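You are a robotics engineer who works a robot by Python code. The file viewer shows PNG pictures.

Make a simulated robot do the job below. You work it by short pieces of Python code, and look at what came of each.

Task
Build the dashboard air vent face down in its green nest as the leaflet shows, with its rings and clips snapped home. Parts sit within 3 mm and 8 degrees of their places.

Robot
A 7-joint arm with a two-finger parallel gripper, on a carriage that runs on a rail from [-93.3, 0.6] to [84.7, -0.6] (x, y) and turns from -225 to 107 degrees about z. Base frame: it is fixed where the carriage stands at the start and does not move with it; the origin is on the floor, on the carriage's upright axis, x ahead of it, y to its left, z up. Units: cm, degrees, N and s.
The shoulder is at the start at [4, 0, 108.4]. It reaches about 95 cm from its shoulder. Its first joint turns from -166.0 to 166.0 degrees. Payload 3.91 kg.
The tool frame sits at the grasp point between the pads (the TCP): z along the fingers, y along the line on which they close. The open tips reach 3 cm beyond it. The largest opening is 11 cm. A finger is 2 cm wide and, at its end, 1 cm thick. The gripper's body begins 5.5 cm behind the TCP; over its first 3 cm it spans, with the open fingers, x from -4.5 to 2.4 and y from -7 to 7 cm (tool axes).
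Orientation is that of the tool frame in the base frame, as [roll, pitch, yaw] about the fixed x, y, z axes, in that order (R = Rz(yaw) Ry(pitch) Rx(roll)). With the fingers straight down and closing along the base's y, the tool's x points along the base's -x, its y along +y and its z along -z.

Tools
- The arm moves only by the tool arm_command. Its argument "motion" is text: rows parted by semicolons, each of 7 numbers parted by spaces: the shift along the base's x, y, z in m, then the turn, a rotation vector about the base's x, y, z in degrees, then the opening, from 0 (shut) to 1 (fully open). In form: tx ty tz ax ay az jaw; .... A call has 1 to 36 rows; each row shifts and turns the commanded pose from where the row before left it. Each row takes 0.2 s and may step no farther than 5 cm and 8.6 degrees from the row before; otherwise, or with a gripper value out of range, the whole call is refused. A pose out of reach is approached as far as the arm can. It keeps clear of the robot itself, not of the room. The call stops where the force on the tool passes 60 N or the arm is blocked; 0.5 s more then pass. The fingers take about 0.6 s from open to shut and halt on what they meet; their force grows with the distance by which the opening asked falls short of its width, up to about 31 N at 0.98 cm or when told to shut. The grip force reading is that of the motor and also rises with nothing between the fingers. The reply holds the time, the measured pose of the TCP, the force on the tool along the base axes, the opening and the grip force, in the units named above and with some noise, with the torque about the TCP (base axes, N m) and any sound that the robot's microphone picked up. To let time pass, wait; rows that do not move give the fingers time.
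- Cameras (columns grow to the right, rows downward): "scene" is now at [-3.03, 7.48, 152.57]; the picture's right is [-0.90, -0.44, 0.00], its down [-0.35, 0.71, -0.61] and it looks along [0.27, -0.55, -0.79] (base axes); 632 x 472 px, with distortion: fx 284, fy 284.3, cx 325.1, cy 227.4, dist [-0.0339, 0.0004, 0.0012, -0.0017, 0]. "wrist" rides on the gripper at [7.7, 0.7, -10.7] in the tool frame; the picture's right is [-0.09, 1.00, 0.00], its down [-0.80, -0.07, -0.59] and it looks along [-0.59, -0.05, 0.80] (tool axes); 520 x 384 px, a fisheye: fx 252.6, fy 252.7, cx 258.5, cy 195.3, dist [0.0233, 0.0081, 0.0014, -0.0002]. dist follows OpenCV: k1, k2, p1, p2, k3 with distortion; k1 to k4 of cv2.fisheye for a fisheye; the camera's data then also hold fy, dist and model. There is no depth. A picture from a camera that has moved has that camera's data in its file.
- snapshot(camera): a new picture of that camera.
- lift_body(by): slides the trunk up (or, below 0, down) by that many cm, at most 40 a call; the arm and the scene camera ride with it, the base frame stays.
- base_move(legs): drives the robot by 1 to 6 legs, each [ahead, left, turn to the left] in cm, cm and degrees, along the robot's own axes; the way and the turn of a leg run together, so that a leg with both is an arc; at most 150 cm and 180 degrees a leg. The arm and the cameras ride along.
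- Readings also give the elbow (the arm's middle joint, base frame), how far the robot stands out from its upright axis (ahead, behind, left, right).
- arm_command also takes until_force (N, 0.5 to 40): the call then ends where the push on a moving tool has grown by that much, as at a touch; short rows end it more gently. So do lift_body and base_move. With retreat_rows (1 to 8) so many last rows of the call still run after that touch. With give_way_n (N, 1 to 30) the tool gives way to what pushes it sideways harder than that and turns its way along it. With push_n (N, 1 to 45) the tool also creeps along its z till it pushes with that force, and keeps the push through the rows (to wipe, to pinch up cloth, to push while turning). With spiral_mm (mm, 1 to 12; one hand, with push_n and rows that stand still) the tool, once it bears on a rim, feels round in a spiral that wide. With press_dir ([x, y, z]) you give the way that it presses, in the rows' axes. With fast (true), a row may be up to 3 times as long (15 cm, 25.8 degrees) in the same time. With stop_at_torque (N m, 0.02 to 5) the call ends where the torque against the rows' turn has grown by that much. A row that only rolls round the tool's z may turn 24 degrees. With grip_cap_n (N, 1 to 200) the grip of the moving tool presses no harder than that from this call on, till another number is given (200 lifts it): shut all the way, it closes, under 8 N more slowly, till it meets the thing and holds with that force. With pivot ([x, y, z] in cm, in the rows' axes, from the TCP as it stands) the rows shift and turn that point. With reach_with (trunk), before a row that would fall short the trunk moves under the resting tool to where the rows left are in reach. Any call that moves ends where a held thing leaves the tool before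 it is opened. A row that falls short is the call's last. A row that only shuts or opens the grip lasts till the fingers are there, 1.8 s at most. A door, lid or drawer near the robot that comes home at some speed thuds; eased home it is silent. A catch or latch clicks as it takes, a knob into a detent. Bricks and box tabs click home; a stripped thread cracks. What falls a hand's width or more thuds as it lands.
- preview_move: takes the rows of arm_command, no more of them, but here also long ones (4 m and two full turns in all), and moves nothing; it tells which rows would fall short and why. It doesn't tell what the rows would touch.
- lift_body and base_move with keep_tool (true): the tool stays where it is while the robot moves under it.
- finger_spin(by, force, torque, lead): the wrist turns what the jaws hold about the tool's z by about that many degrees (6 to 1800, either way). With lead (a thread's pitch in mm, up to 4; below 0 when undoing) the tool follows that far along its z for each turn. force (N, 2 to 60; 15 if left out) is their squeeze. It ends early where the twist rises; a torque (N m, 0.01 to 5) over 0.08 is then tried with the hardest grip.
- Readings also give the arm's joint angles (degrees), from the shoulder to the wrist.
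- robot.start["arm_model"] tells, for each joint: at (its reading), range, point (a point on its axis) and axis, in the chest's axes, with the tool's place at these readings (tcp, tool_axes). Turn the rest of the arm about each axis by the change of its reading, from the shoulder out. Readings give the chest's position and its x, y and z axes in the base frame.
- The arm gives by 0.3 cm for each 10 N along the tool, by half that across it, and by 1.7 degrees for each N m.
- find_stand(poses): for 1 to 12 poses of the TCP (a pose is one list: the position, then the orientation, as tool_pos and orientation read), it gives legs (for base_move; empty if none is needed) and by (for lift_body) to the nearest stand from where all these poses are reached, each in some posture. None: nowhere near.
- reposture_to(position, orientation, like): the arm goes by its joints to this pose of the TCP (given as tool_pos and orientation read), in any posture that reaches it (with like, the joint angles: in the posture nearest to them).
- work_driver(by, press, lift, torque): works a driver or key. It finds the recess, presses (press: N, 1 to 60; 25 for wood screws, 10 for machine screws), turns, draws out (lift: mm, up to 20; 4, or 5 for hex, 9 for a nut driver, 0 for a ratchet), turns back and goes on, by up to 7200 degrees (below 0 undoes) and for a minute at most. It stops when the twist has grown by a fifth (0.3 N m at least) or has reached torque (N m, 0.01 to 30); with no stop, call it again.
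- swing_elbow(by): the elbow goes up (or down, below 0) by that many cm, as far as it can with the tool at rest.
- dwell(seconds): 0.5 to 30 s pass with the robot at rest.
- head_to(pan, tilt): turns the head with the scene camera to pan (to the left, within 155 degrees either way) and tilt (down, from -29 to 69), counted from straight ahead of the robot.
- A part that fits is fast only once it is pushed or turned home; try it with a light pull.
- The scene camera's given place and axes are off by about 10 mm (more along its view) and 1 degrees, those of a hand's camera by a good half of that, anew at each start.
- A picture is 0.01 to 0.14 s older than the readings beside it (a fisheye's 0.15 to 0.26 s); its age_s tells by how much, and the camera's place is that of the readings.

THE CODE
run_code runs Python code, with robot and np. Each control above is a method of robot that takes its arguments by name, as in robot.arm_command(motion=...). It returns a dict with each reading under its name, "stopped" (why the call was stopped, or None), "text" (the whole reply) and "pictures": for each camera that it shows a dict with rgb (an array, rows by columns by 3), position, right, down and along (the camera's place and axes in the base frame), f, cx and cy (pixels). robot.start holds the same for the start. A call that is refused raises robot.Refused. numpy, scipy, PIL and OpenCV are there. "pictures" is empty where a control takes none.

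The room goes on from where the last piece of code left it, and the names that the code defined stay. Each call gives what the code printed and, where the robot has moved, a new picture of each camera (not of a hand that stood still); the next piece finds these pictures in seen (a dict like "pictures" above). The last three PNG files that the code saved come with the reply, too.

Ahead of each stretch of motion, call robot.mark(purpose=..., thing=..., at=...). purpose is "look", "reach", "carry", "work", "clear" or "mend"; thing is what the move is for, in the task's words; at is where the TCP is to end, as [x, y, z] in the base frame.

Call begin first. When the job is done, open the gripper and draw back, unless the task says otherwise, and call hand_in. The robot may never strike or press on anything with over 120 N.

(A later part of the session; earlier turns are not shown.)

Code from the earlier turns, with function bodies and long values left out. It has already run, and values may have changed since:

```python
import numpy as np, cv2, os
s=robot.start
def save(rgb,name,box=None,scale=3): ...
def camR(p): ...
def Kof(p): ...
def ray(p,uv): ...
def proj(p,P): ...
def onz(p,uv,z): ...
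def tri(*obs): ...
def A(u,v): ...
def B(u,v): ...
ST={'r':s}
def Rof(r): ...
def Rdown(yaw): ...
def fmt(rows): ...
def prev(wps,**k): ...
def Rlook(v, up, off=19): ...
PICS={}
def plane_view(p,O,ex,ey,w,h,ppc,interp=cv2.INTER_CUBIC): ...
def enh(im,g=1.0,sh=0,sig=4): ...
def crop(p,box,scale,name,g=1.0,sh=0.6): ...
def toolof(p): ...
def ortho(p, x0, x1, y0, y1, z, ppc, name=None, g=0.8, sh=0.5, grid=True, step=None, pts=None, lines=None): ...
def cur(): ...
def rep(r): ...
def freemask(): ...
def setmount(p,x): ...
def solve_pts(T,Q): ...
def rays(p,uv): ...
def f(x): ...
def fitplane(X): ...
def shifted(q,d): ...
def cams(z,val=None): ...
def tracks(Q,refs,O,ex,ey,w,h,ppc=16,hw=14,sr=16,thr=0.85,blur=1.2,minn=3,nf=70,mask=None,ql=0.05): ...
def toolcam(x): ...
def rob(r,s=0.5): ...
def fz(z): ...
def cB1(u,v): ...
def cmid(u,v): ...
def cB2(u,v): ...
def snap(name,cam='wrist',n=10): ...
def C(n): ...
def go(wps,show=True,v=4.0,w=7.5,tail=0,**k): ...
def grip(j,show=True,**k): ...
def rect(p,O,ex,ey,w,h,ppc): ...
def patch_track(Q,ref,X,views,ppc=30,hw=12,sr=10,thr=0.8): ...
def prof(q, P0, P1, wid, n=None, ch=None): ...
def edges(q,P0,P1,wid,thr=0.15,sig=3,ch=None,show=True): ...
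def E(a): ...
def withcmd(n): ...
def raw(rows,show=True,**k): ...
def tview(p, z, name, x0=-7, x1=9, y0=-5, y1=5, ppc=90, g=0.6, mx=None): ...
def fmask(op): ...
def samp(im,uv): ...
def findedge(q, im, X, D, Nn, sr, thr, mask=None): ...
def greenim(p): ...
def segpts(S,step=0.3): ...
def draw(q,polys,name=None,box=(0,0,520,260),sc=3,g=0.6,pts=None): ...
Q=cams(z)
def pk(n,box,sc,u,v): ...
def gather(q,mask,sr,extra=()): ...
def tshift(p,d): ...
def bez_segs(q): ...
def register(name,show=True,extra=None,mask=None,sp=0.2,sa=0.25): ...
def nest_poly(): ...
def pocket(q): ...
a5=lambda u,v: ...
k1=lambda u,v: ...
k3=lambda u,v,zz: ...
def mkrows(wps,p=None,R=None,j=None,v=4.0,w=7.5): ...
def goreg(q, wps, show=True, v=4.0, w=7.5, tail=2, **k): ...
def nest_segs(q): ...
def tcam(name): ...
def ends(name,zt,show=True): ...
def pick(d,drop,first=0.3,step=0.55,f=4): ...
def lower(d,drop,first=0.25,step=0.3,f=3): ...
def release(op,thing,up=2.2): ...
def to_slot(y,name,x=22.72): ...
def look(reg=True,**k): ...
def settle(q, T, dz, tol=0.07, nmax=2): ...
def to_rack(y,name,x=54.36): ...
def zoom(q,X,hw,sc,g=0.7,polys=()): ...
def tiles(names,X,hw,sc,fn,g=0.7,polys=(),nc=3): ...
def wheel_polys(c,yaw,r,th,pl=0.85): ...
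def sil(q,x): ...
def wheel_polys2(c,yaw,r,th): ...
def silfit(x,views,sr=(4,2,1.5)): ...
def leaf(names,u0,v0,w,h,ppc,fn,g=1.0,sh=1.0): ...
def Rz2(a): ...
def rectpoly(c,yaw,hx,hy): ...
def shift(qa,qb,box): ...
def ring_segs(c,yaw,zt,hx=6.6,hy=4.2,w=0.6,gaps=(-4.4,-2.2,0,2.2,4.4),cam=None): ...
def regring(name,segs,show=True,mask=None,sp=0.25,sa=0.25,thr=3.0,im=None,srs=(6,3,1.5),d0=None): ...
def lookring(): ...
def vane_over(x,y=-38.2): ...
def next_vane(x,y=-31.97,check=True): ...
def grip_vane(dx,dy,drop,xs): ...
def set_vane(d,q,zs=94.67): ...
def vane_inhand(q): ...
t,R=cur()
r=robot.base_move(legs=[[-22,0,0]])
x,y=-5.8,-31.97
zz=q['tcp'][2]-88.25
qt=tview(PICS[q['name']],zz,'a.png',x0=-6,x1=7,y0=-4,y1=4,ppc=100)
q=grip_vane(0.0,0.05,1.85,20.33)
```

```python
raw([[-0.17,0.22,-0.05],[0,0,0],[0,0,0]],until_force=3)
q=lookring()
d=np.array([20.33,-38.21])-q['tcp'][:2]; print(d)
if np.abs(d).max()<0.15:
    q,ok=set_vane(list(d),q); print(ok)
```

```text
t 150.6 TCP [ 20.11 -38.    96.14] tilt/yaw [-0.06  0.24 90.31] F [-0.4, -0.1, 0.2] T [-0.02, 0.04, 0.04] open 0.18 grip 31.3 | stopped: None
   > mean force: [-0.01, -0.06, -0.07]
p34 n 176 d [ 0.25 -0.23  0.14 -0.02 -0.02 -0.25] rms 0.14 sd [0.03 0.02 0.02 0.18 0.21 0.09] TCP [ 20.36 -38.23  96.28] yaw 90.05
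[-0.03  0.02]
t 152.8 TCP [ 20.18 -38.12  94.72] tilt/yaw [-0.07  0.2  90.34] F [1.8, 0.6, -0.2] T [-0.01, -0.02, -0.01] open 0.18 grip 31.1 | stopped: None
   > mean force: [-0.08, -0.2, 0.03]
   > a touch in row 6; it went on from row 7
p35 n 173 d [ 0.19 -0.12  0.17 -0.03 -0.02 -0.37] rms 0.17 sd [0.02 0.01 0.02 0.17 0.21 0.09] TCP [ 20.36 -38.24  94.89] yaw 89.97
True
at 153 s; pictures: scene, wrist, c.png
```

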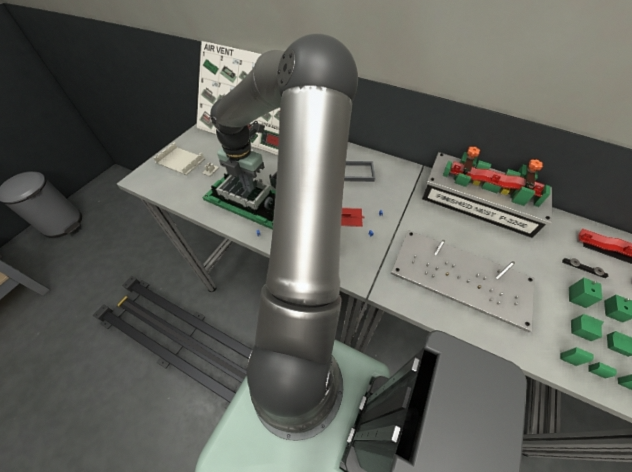

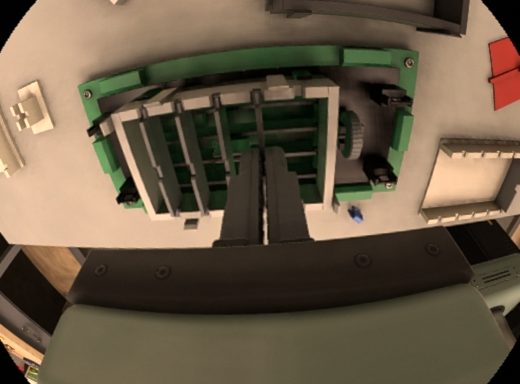

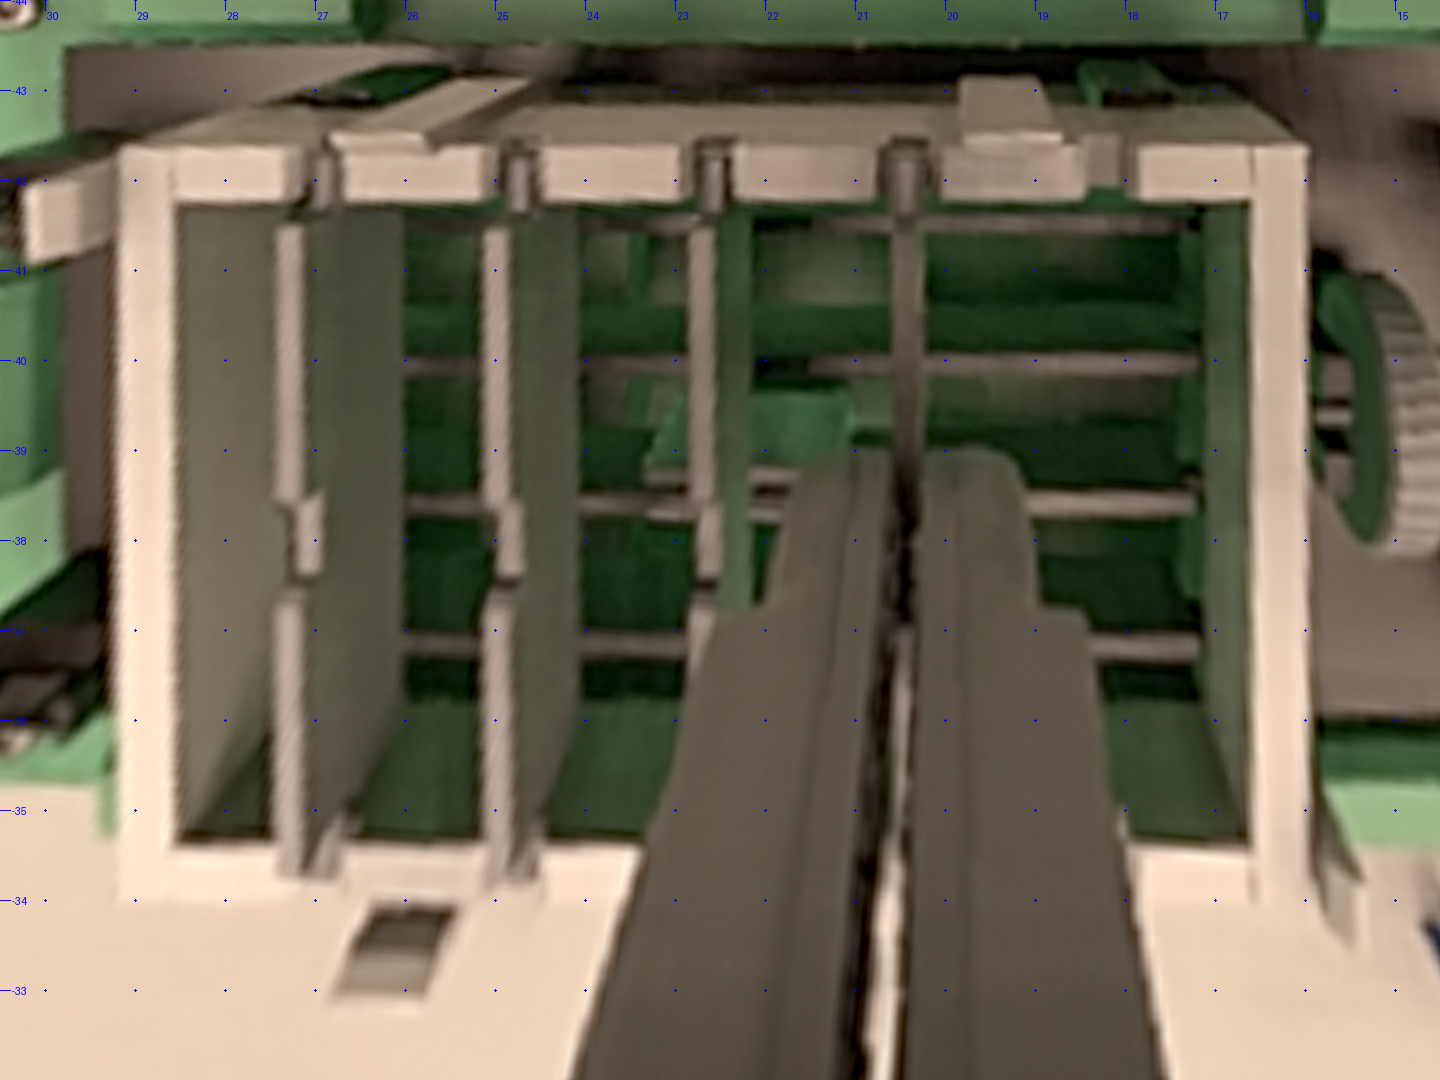

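```python
q=next_vane(-8.38,y=-31.9,check=False)
```

```text
t 156.5 TCP [ -8.4  -31.9   92.95] tilt/yaw [ 0.    0.01 89.98] F [-0.6, -0.1, 0.7] T [-0.01, -0.03, -0.01] open 1.48 grip 0.1 | stopped: None
   > mean force: [0.38, -0.26, -0.32]
4.698831132690728 [117.3, 22.2, 48.0, 138.1, -33.0, 30.9, -132.2]
[(-0.43, -6.4), (-0.14, 1.3), (0.0, -1.8), (0.15, 4.3), (0.3, 2.5)]
at 157 s; pictures: scene, wrist, a.png
```

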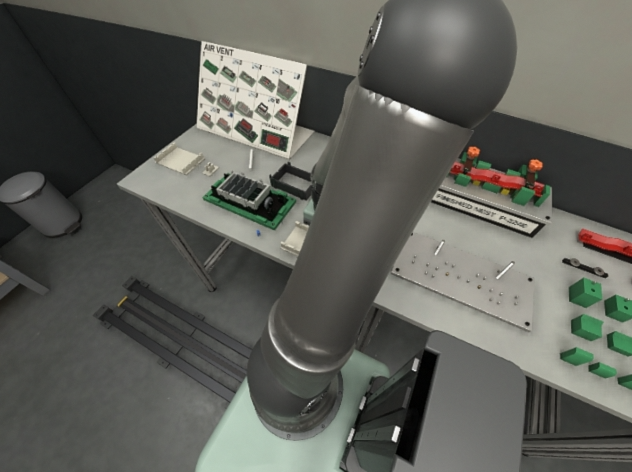

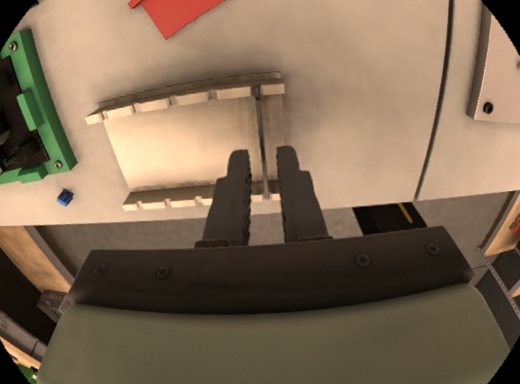

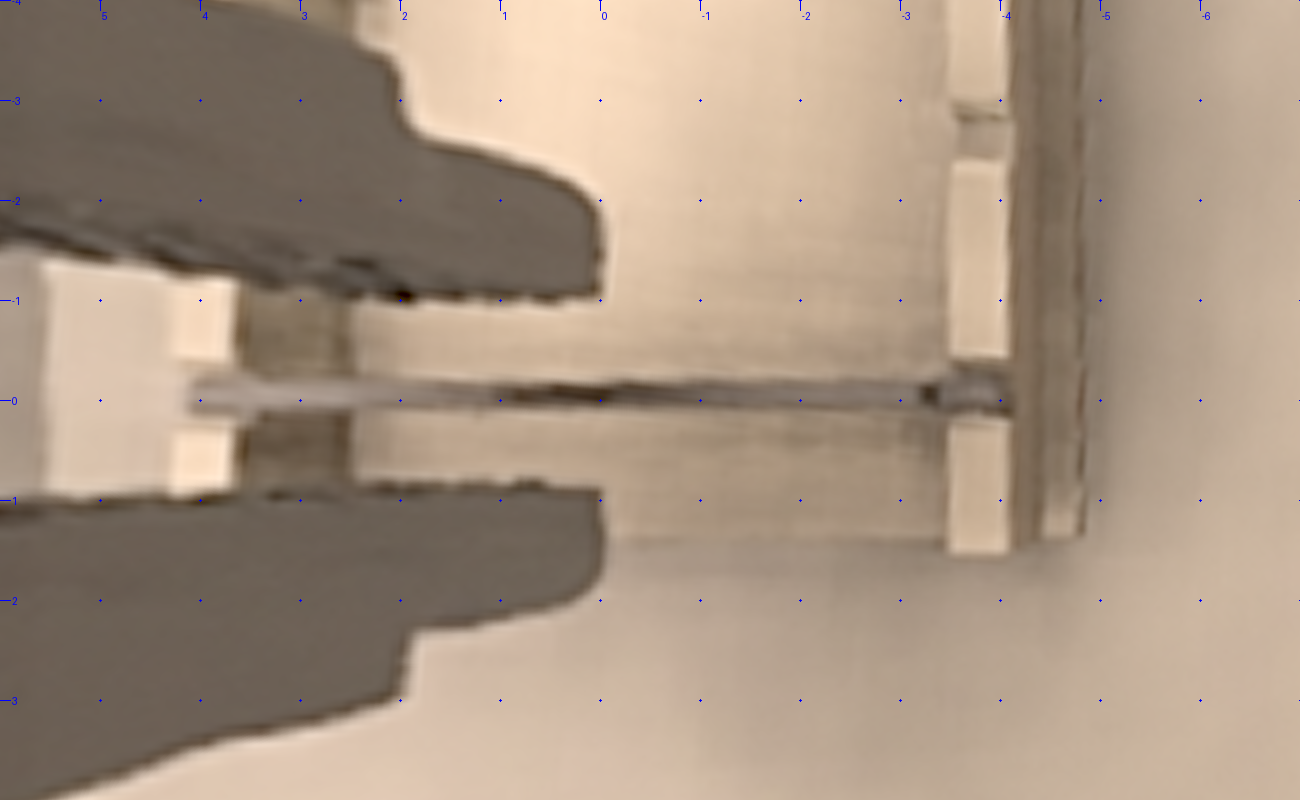

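```python
q=grip_vane(0.03,0.05,1.8,18.08); vane_inhand(q)
```

```text
t 157.7 TCP [ -8.25 -31.89  91.03] tilt/yaw [ 0.01  0.04 89.93] F [-0.6, -0.5, -0.2] T [0.01, 0.02, -0.04] open 1.48 grip 0.0 | stopped: None
t 158.3 TCP [ -8.26 -31.88  91.06] tilt/yaw [ 0.    0.08 89.92] F [0.2, 0.4, 0.0] T [-0.05, -0.04, 0.01] open 0.19 grip 30.9 | stopped: None
   > mean force: [0.18, -0.25, 0.71]
[(-4.58, -0.5), (-4.47, 1.2), (-4.19, -1.3), (-4.05, 1.8), (-3.93, -0.5), (-3.49, -1.9), (-3.29, 1.4)]
[(-4.56, -1.3), (-4.19, 7.1), (-3.59, -5.8)]
t 161.2 TCP [ 17.9  -38.14  96.22] tilt/yaw [ 0.07  0.13 89.92] F [0.6, 0.1, -0.2] T [0.01, 0.0, 0.0] open 0.19 grip 30.8 | stopped: None
   > mean force: [0.17, -0.18, -0.34]
p38 n 164 d [ 0.11 -0.15  0.3   0.02  0.04 -0.36] rms 0.20 sd [0.02 0.02 0.04 0.18 0.22 0.1 ] TCP [ 18.01 -38.29  96.52] yaw 89.57
[(-4.38, -0.4), (-4.16, -2.4), (-4.05, 2.2), (-3.91, -0.4), (-3.52, -1.0)]
at 161 s; pictures: scene, wrist, b.png, a.png
```

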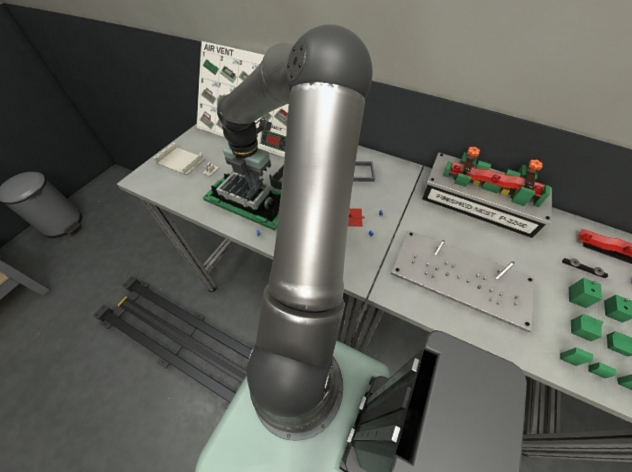

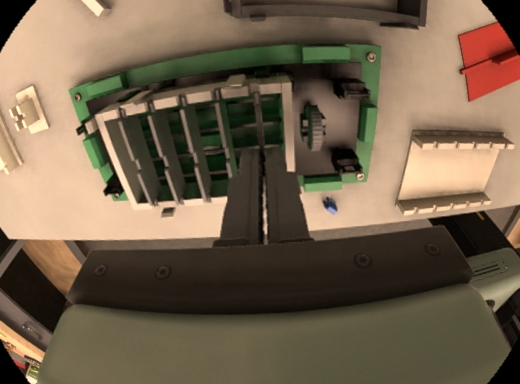

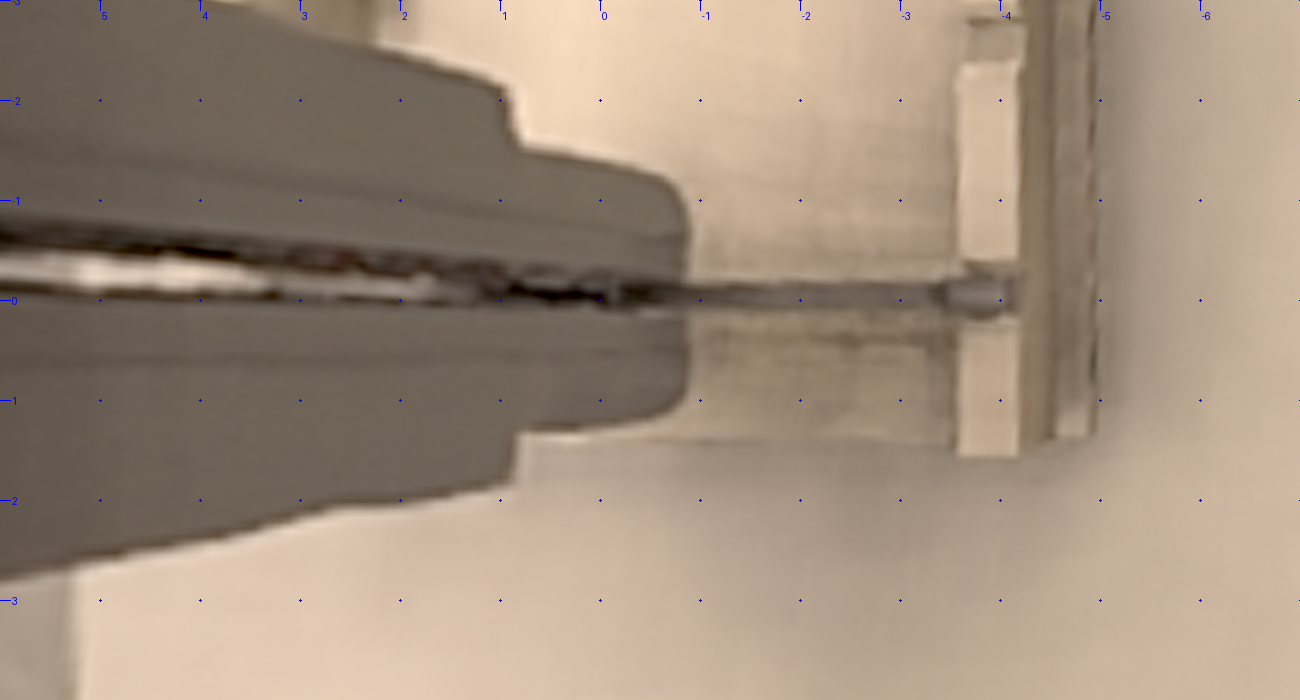

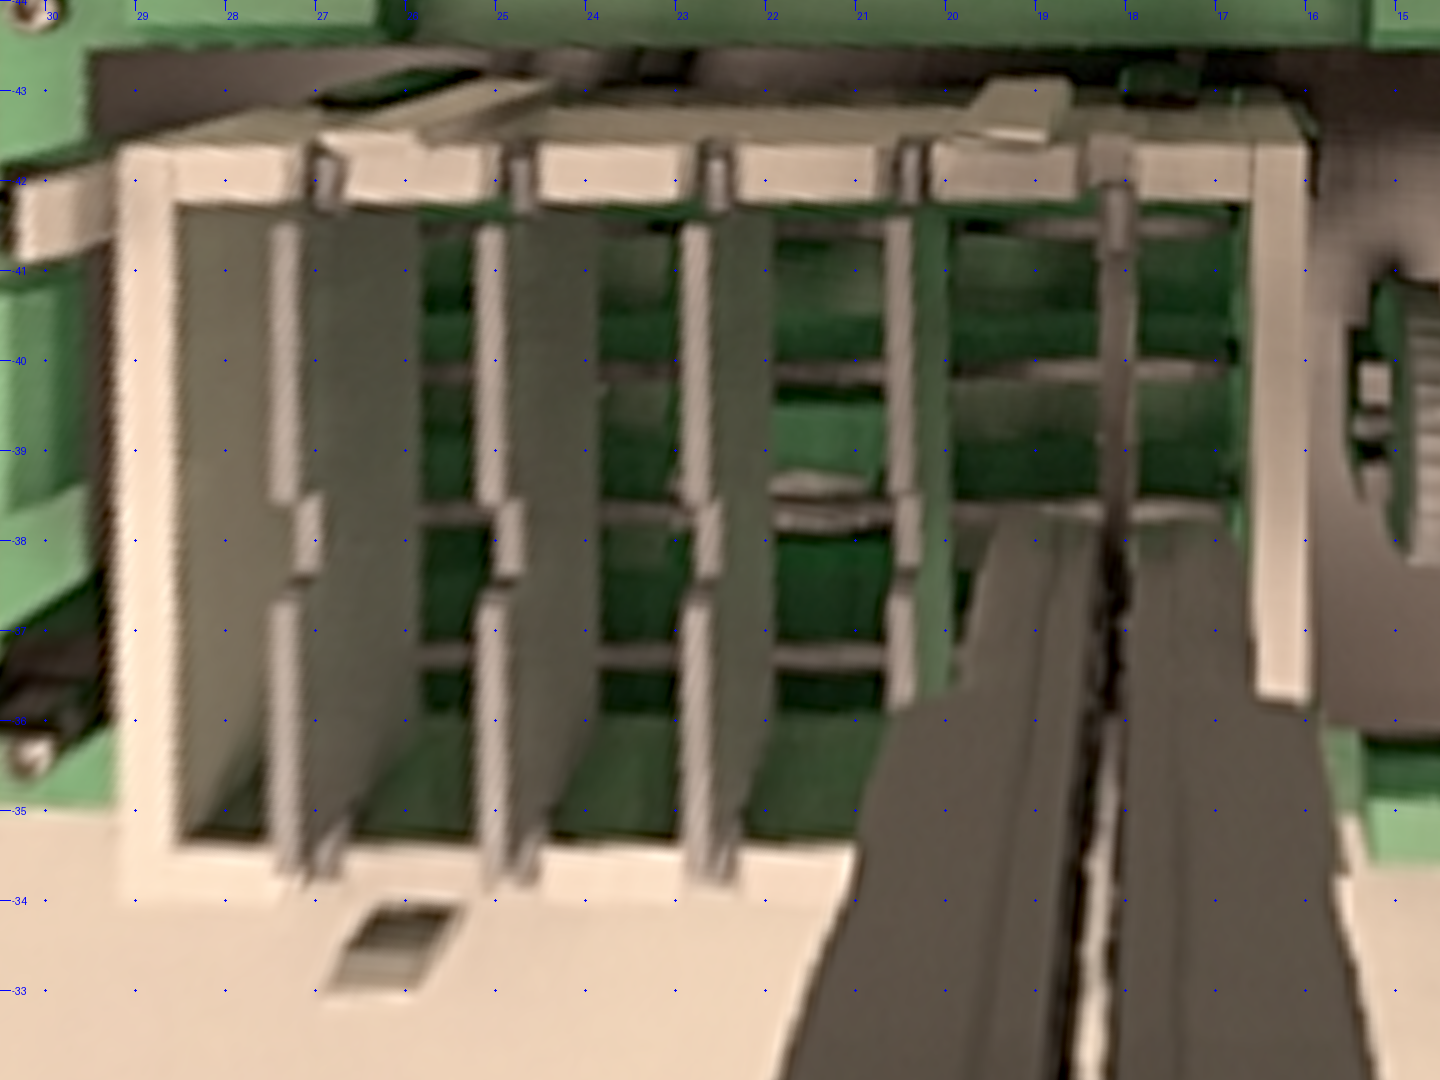

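```python
q,ok=set_vane([0.11,0.09,0.3],q,zs=94.75); print(ok)
```

```text
t 163.6 TCP [ 18.02 -37.89  94.61] tilt/yaw [ 0.12 -0.01 90.46] F [-0.5, 0.3, 0.6] T [0.01, -0.02, -0.05] open 0.19 grip 31.3 | stopped: None
   > mean force: [-0.22, -0.17, 0.35]
   > a touch in row 7; it went on from row 8
p39 n 159 d [ 0.23 -0.28  0.24 -0.1   0.05 -0.42] rms 0.20 sd [0.02 0.01 0.04 0.17 0.22 0.1 ] TCP [ 18.25 -38.17  94.85] yaw 90.04
True
at 164 s; pictures: scene, wrist, c.png
```

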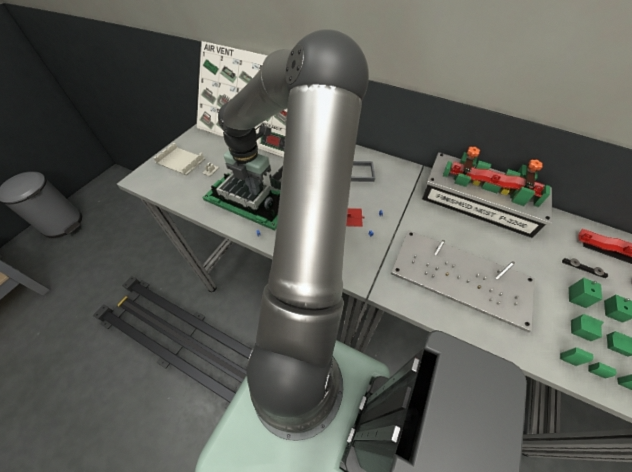

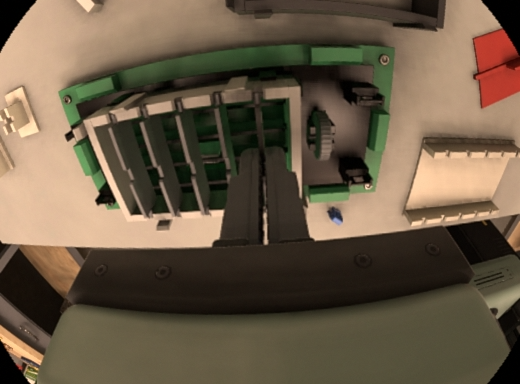

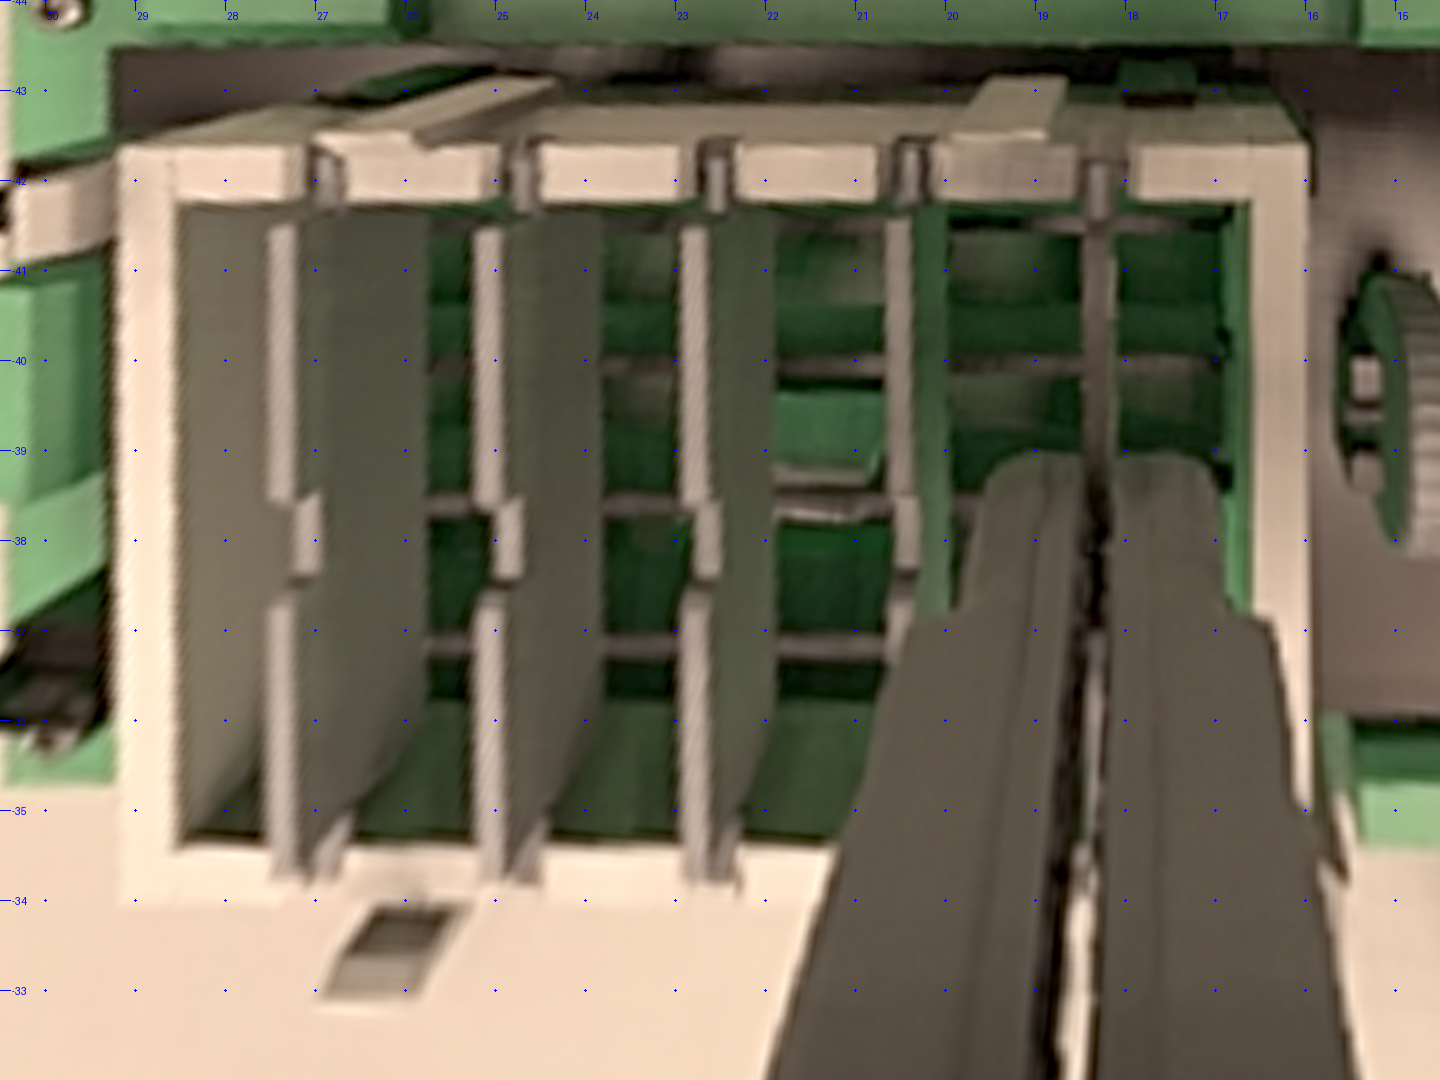

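```python
print(list(PICS.keys()))
leaf(['L2'],14,10,10,9.5,110,'a.png',0.9)
for n in PICS:
    p=PICS[n]
    try:
        uv=proj(C(n),np.array([[33,-53,86.5]]))[0]
        print(n,np.round(p['tcp'],1) if 'tcp' in p else None,np.round(uv))
    except Exception as e: print(n,e)
```

```text
['mid', 'mid_s', 'L1', 'L2', 'L3', 'S3', 'W0', 'B1', 'B2', 'B2a', 'B2b', 'B3', 'B3b', 'S4', 'B4', 'N1', 'S5', 'N2', 'N3', 'N4', 'N5', 'K1', 'K2', 'K3', 'K4', 'K5', 'K6', 'K7', 'K8', 'K9', 'R1', 'R2', 'R3', 'R4', 'R5', 'R6', 'R7', 'R8', 'p1', 'p2', 'p3', 'p4', 'R9', 'R10', 'R11', 'p5', 'p6', 'p7', 'p8', 'p9', 'p10', 'p11', 'p12', 'p13', 'p14', 'p15', 'p16', 'p17', 'p18', 'p19', 'p20', 'p21', 'p22', 'p23', 'p24', 'p25', 'p26', 'p27', 'p28', 'p29', 'p30', 'p31', 'p32', 'p33', 'p34', 'p35', 'p36', 'p37', 'p38', 'p39']
mid [ 38.9 -33.  116.1] [219.  71.]
mid_s [ 39.  -32.8 116.1] [275.  76.]
L1 [ 34.7 -57.9 107.9] [480. 135.]
L2 [ 44.5 -57.8 107.9] [476.  33.]
L3 [ 54.8 -58.1 107.7] [458. -62.]
S3 [ 55.  -58.  107.6] [ 680. -238.]
W0 [ 44.3 -13.  117.5] [43. 63.]
B1 [ 50.  -44.9 107.1] [241. -23.]
B2 [ 45.2 -31.3 103. ] [61. 34.]
B2a [ 45.2 -31.3 103. ] [61. 34.]
B2b [ 45.2 -31.3 103. ] [61. 34.]
B3 [ 51.4 -31.9  93.5] [-16. -26.]
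B3b [ 51.4 -31.9  93.5] [-16. -26.]
S4 [ 51.4 -31.9  93.5] [-185. -174.]
B4 [ 53.6 -30.   89.3] [-72. -44.]
N1 [ 21.8 -38.   96.8] [144. 227.]
S5 [ 21.8 -38.   96.8] [188. 265.]
N2 [ 21.8 -38.2  91.8] [129. 256.]
N3 [ 21.2 -38.1  90.7] [128. 269.]
N4 [ 21.3 -38.1  90.7] [128. 269.]
N5 [ 23.7 -38.2  96.6] [138. 215.]
K1 [ 36.2 -36.8  94.5] [236. -99.]
K2 [ 35.8 -36.4  91.8] [ 224. -123.]
K3 [ 36.1 -36.3  91.7] [ 229. -126.]
K4 [ 22.3 -37.1  93.7] [126. 242.]
K5 [ 36.5 -35.9  92. ] [ 238. -132.]
K6 [ 36.3 -35.8  90.6] [ 231. -146.]
K7 [ 22.7 -37.2  92.8] [123. 247.]
K8 [ 23.1 -37.1  91.5] [117. 253.]
K9 [ 23.1 -37.2  93.9] [125. 237.]
R1 [ 54.5 -39.   92.6] [  30. -101.]
R2 [ 54.5 -39.4  91.1] [  18. -108.]
R3 [ 22.7 -39.   93.1] [137. 243.]
R4 [ 22.7 -38.9  92.5] [135. 247.]
R5 [ 22.6 -39.   91.7] [134. 254.]
R6 [ 54.5 -41.8  92.2] [  57. -122.]
R7 [ 54.3 -41.8  91.3] [  47. -125.]
R8 [ 22.7 -40.9  93.5] [154. 240.]
p1 [ 22.6 -40.7  93.4] [152. 242.]
p2 [ 22.6 -40.6  92.9] [151. 245.]
p3 [ 22.2 -40.8  92.2] [152. 252.]
p4 [ 22.3 -40.5  94. ] [154. 239.]
R9 [ 54.6 -44.4  92.1] [  89. -140.]
R10 [ 54.4 -44.2  91.4] [  79. -142.]
R11 [ 22.4 -35.4  93.4] [112. 244.]
p5 [ 22.3 -35.2  92.2] [108. 251.]
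p6 [ 30.1 -28.9  92.6] [-5. 11.]
p7 [ 30.1 -29.   91. ] [-20.  12.]
p8 [ 13.9 -37.9  93.7] [5. 3.]
p9 [ 14.  -37.8  92.3] [-8.  4.]
p10 [ 13.9 -37.9  95.5] [20.  2.]
p11 [ 55.  -53.2  91.7] [ 184. -183.]
p12 [ 54.9 -53.2  89.8] [ 176. -204.]
p13 [ 22.6 -37.8  95.2] [135. 230.]
p14 [ 22.5 -38.2  93.4] [134. 243.]
p15 [ 22.6 -38.1  93.3] [131. 243.]
p16 [ 22.5 -38.2  93.3] [133. 244.]
p17 [  2.3 -32.1  93.1] [-70.   5.]
p18 [  2.  -32.   91.2] [-88.   8.]
p19 [ 26.7 -38.2  96.2] [156. -51.]
p20 [ 26.8 -38.1  94.6] [150. -59.]
p21 [ 26.7 -38.1  96.6] [158. -50.]
p22 [ -0.5 -32.   92.9] [-82.  17.]
p23 [ -0.5 -32.   91. ] [-98.  21.]
p24 [ 24.5 -38.   96.3] [128. -43.]
p25 [ 24.5 -38.2  94.7] [119. -47.]
p26 [ -3.1 -32.   93. ] [-89.  25.]
p27 [ -3.2 -31.7  91.2] [-104.   29.]
p28 [ 22.5 -38.3  96.4] [107. -32.]
p29 [ 22.3 -37.8  96.1] [102. -38.]
p30 [ 22.2 -37.9  94.7] [ 91. -40.]
p31 [ -5.7 -31.9  92.9] [-97.  34.]
p32 [ -5.8 -31.8  91.2] [-111.   41.]
p33 [ 20.4 -38.1  96.2] [ 84. -25.]
p34 [ 20.1 -38.   96.1] [ 80. -25.]
p35 [ 20.2 -38.1  94.7] [ 70. -26.]
p36 [ -8.4 -31.9  92.9] [-102.   45.]
p37 [ -8.3 -31.9  91.1] [-115.   49.]
p38 [ 17.9 -38.1  96.2] [ 59. -12.]
p39 [ 18.  -37.9  94.6] [ 47. -19.]
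at 164 s; pictures: a.png
```

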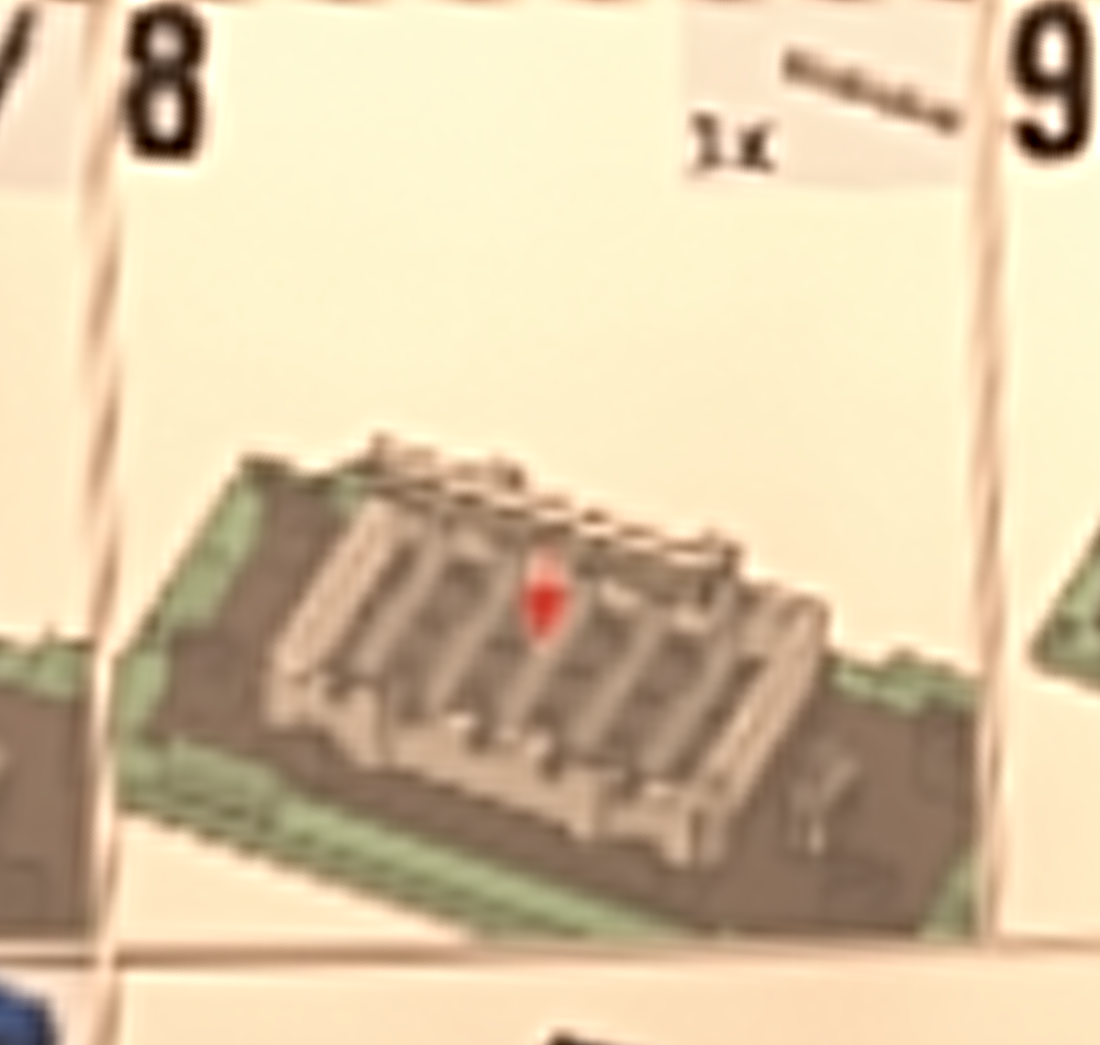

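```python
pt=tiles(['mid','L1','N1','R8','p13','p16'],[33,-53,86.5],65,4,'a.png',g=1.0)
ortho(C('L1'),26,40,-61,-45,86.6,60,'b.png',g=1.3,step=1)
ortho(C('p13'),26,40,-61,-45,86.6,60,'c.png',g=1.3,step=1)
```

```text
at 164 s; pictures: a.png, b.png, c.png
```

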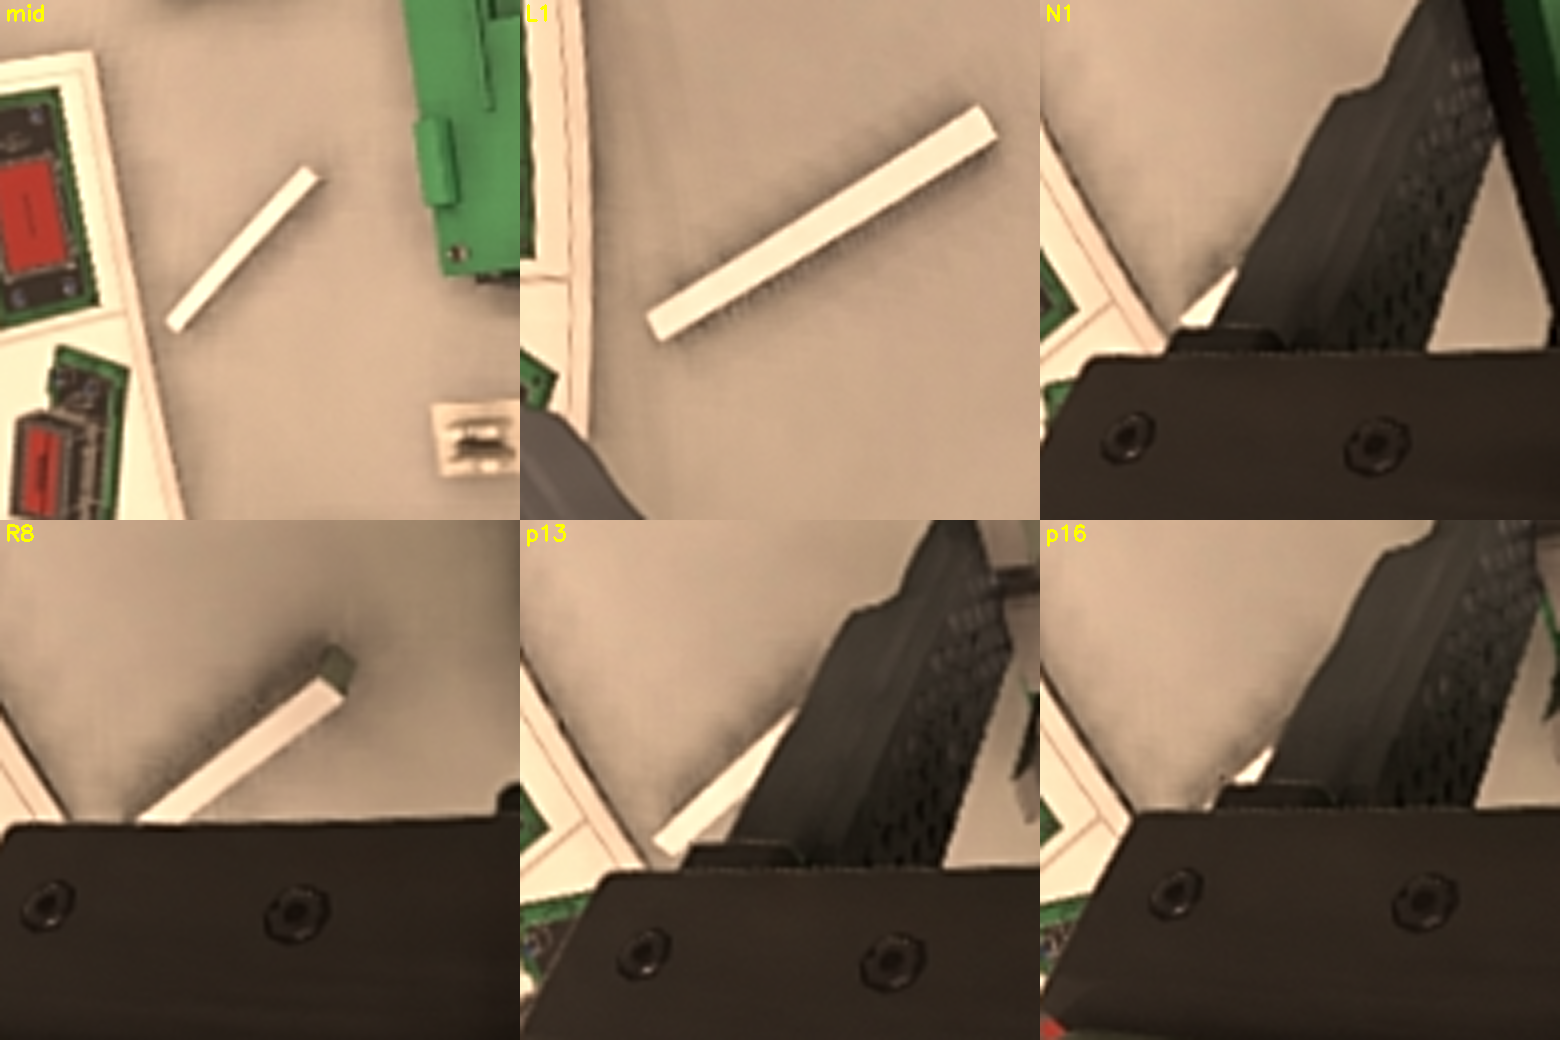

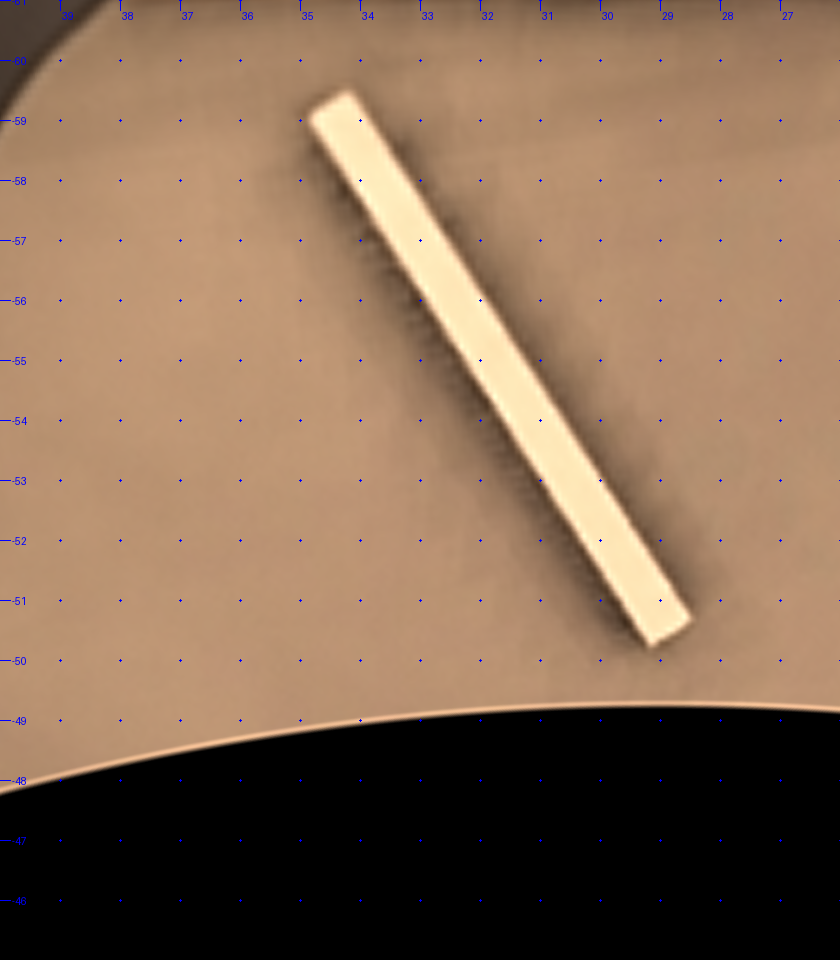

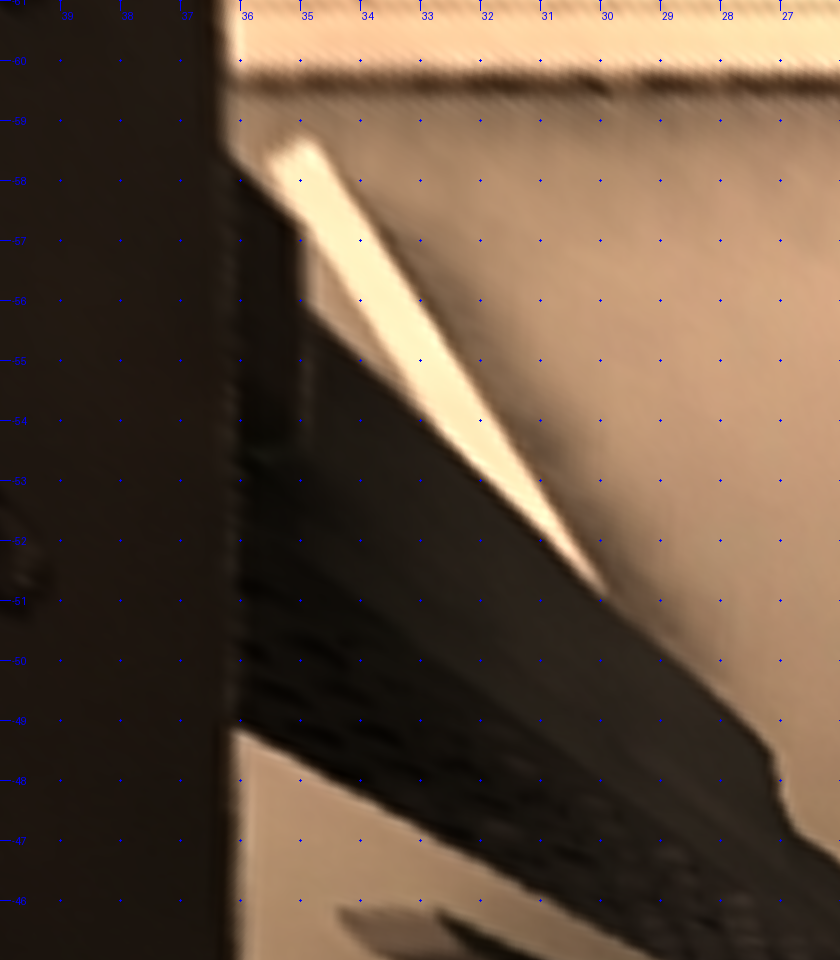

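```python
for a,b,c in [((303,166),(979,104),(326,676)),((319,177),(998,137),(346,699))]:
    print(tri(pt('mid',*a),pt('L1',*b),pt('R8',*c)))
    print(tri(pt('mid',*a),pt('R8',*c)))
q8=C('R8')
for uv in [(326,676),(346,699),(334,644),(354,665)]:
    print([np.round(onz(*pt('R8',*uv),z),2) for z in (85.95,86.8,87.0)])
pt2=tiles(['B1','B2','W0','p38','p39','p10'],[31.5,-52,86.5],45,5,'a.png',g=1.0)
s=snap('S6','scene'); crop(s,(225,135,285,185),16,'b.png')
```

```text
(array([ 29.17, -49.82,  86.99]), [array([ 0.5, -0.1]), array([-0.2,  0. ]), array([-0.6,  0.4])])
(array([ 29.18, -49.84,  86.96]), [array([ 0.4, -0.1]), array([-0.8,  0.3])])
(array([ 29.82, -49.38,  86.96]), [array([-0.5,  0.3]), array([-0. , -0.5]), array([ 1. , -0.4])])
(array([ 29.78, -49.36,  87.  ]), [array([-0.6,  0.1]), array([ 1. , -0.4])])
[array([ 29.97, -50.32,  85.95]), array([ 29.28, -49.85,  86.8 ]), array([ 29.12, -49.74,  87.  ])]
[array([ 30.72, -50.04,  85.95]), array([ 29.99, -49.58,  86.8 ]), array([ 29.82, -49.47,  87.  ])]
[array([ 29.04, -49.82,  85.95]), array([ 28.39, -49.37,  86.8 ]), array([ 28.24, -49.26,  87.  ])]
[array([ 29.7 , -49.51,  85.95]), array([ 29.02, -49.08,  86.8 ]), array([ 28.86, -48.98,  87.  ])]
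Traceback (most recent call last):
  File "code83", line 7, in <module>
    pt2=tiles(['B1','B2','W0','p38','p39','p10'],[31.5,-52,86.5],45,5,'a.png',g=1.0)
  File "code53", line 8, in tiles
    im,o=zoom(RQ[n] if n in RQ else Q[n],X,hw,sc,g,polys); im=im.copy(); cv2.putText(im,n,(5,20),0,0.7,(255,255,0),2); org[n]=(o,len(ims)%nc*2*hw*sc,len(ims)//nc*2*hw*sc,sc); ims.append(im)
                                    ~^^^
KeyError: 'B2'
at 164 s; pictures: none, as the robot has not moved
```

```python
for n in ['B1','B2','W0']:
    if n not in Q: Q[n]=C(n)
pt2=tiles(['B1','B2','W0','p38','p39','p10'],[31.5,-52,86.5],45,5,'a.png',g=1.0)
s=snap('S6','scene'); crop(s,(225,135,285,185),16,'b.png')
ortho(C('mid'),26,40,-61,-45,86.97,60,'c.png',g=1.3,step=1)
```

```text
at 164 s; pictures: a.png, b.png, c.png
```

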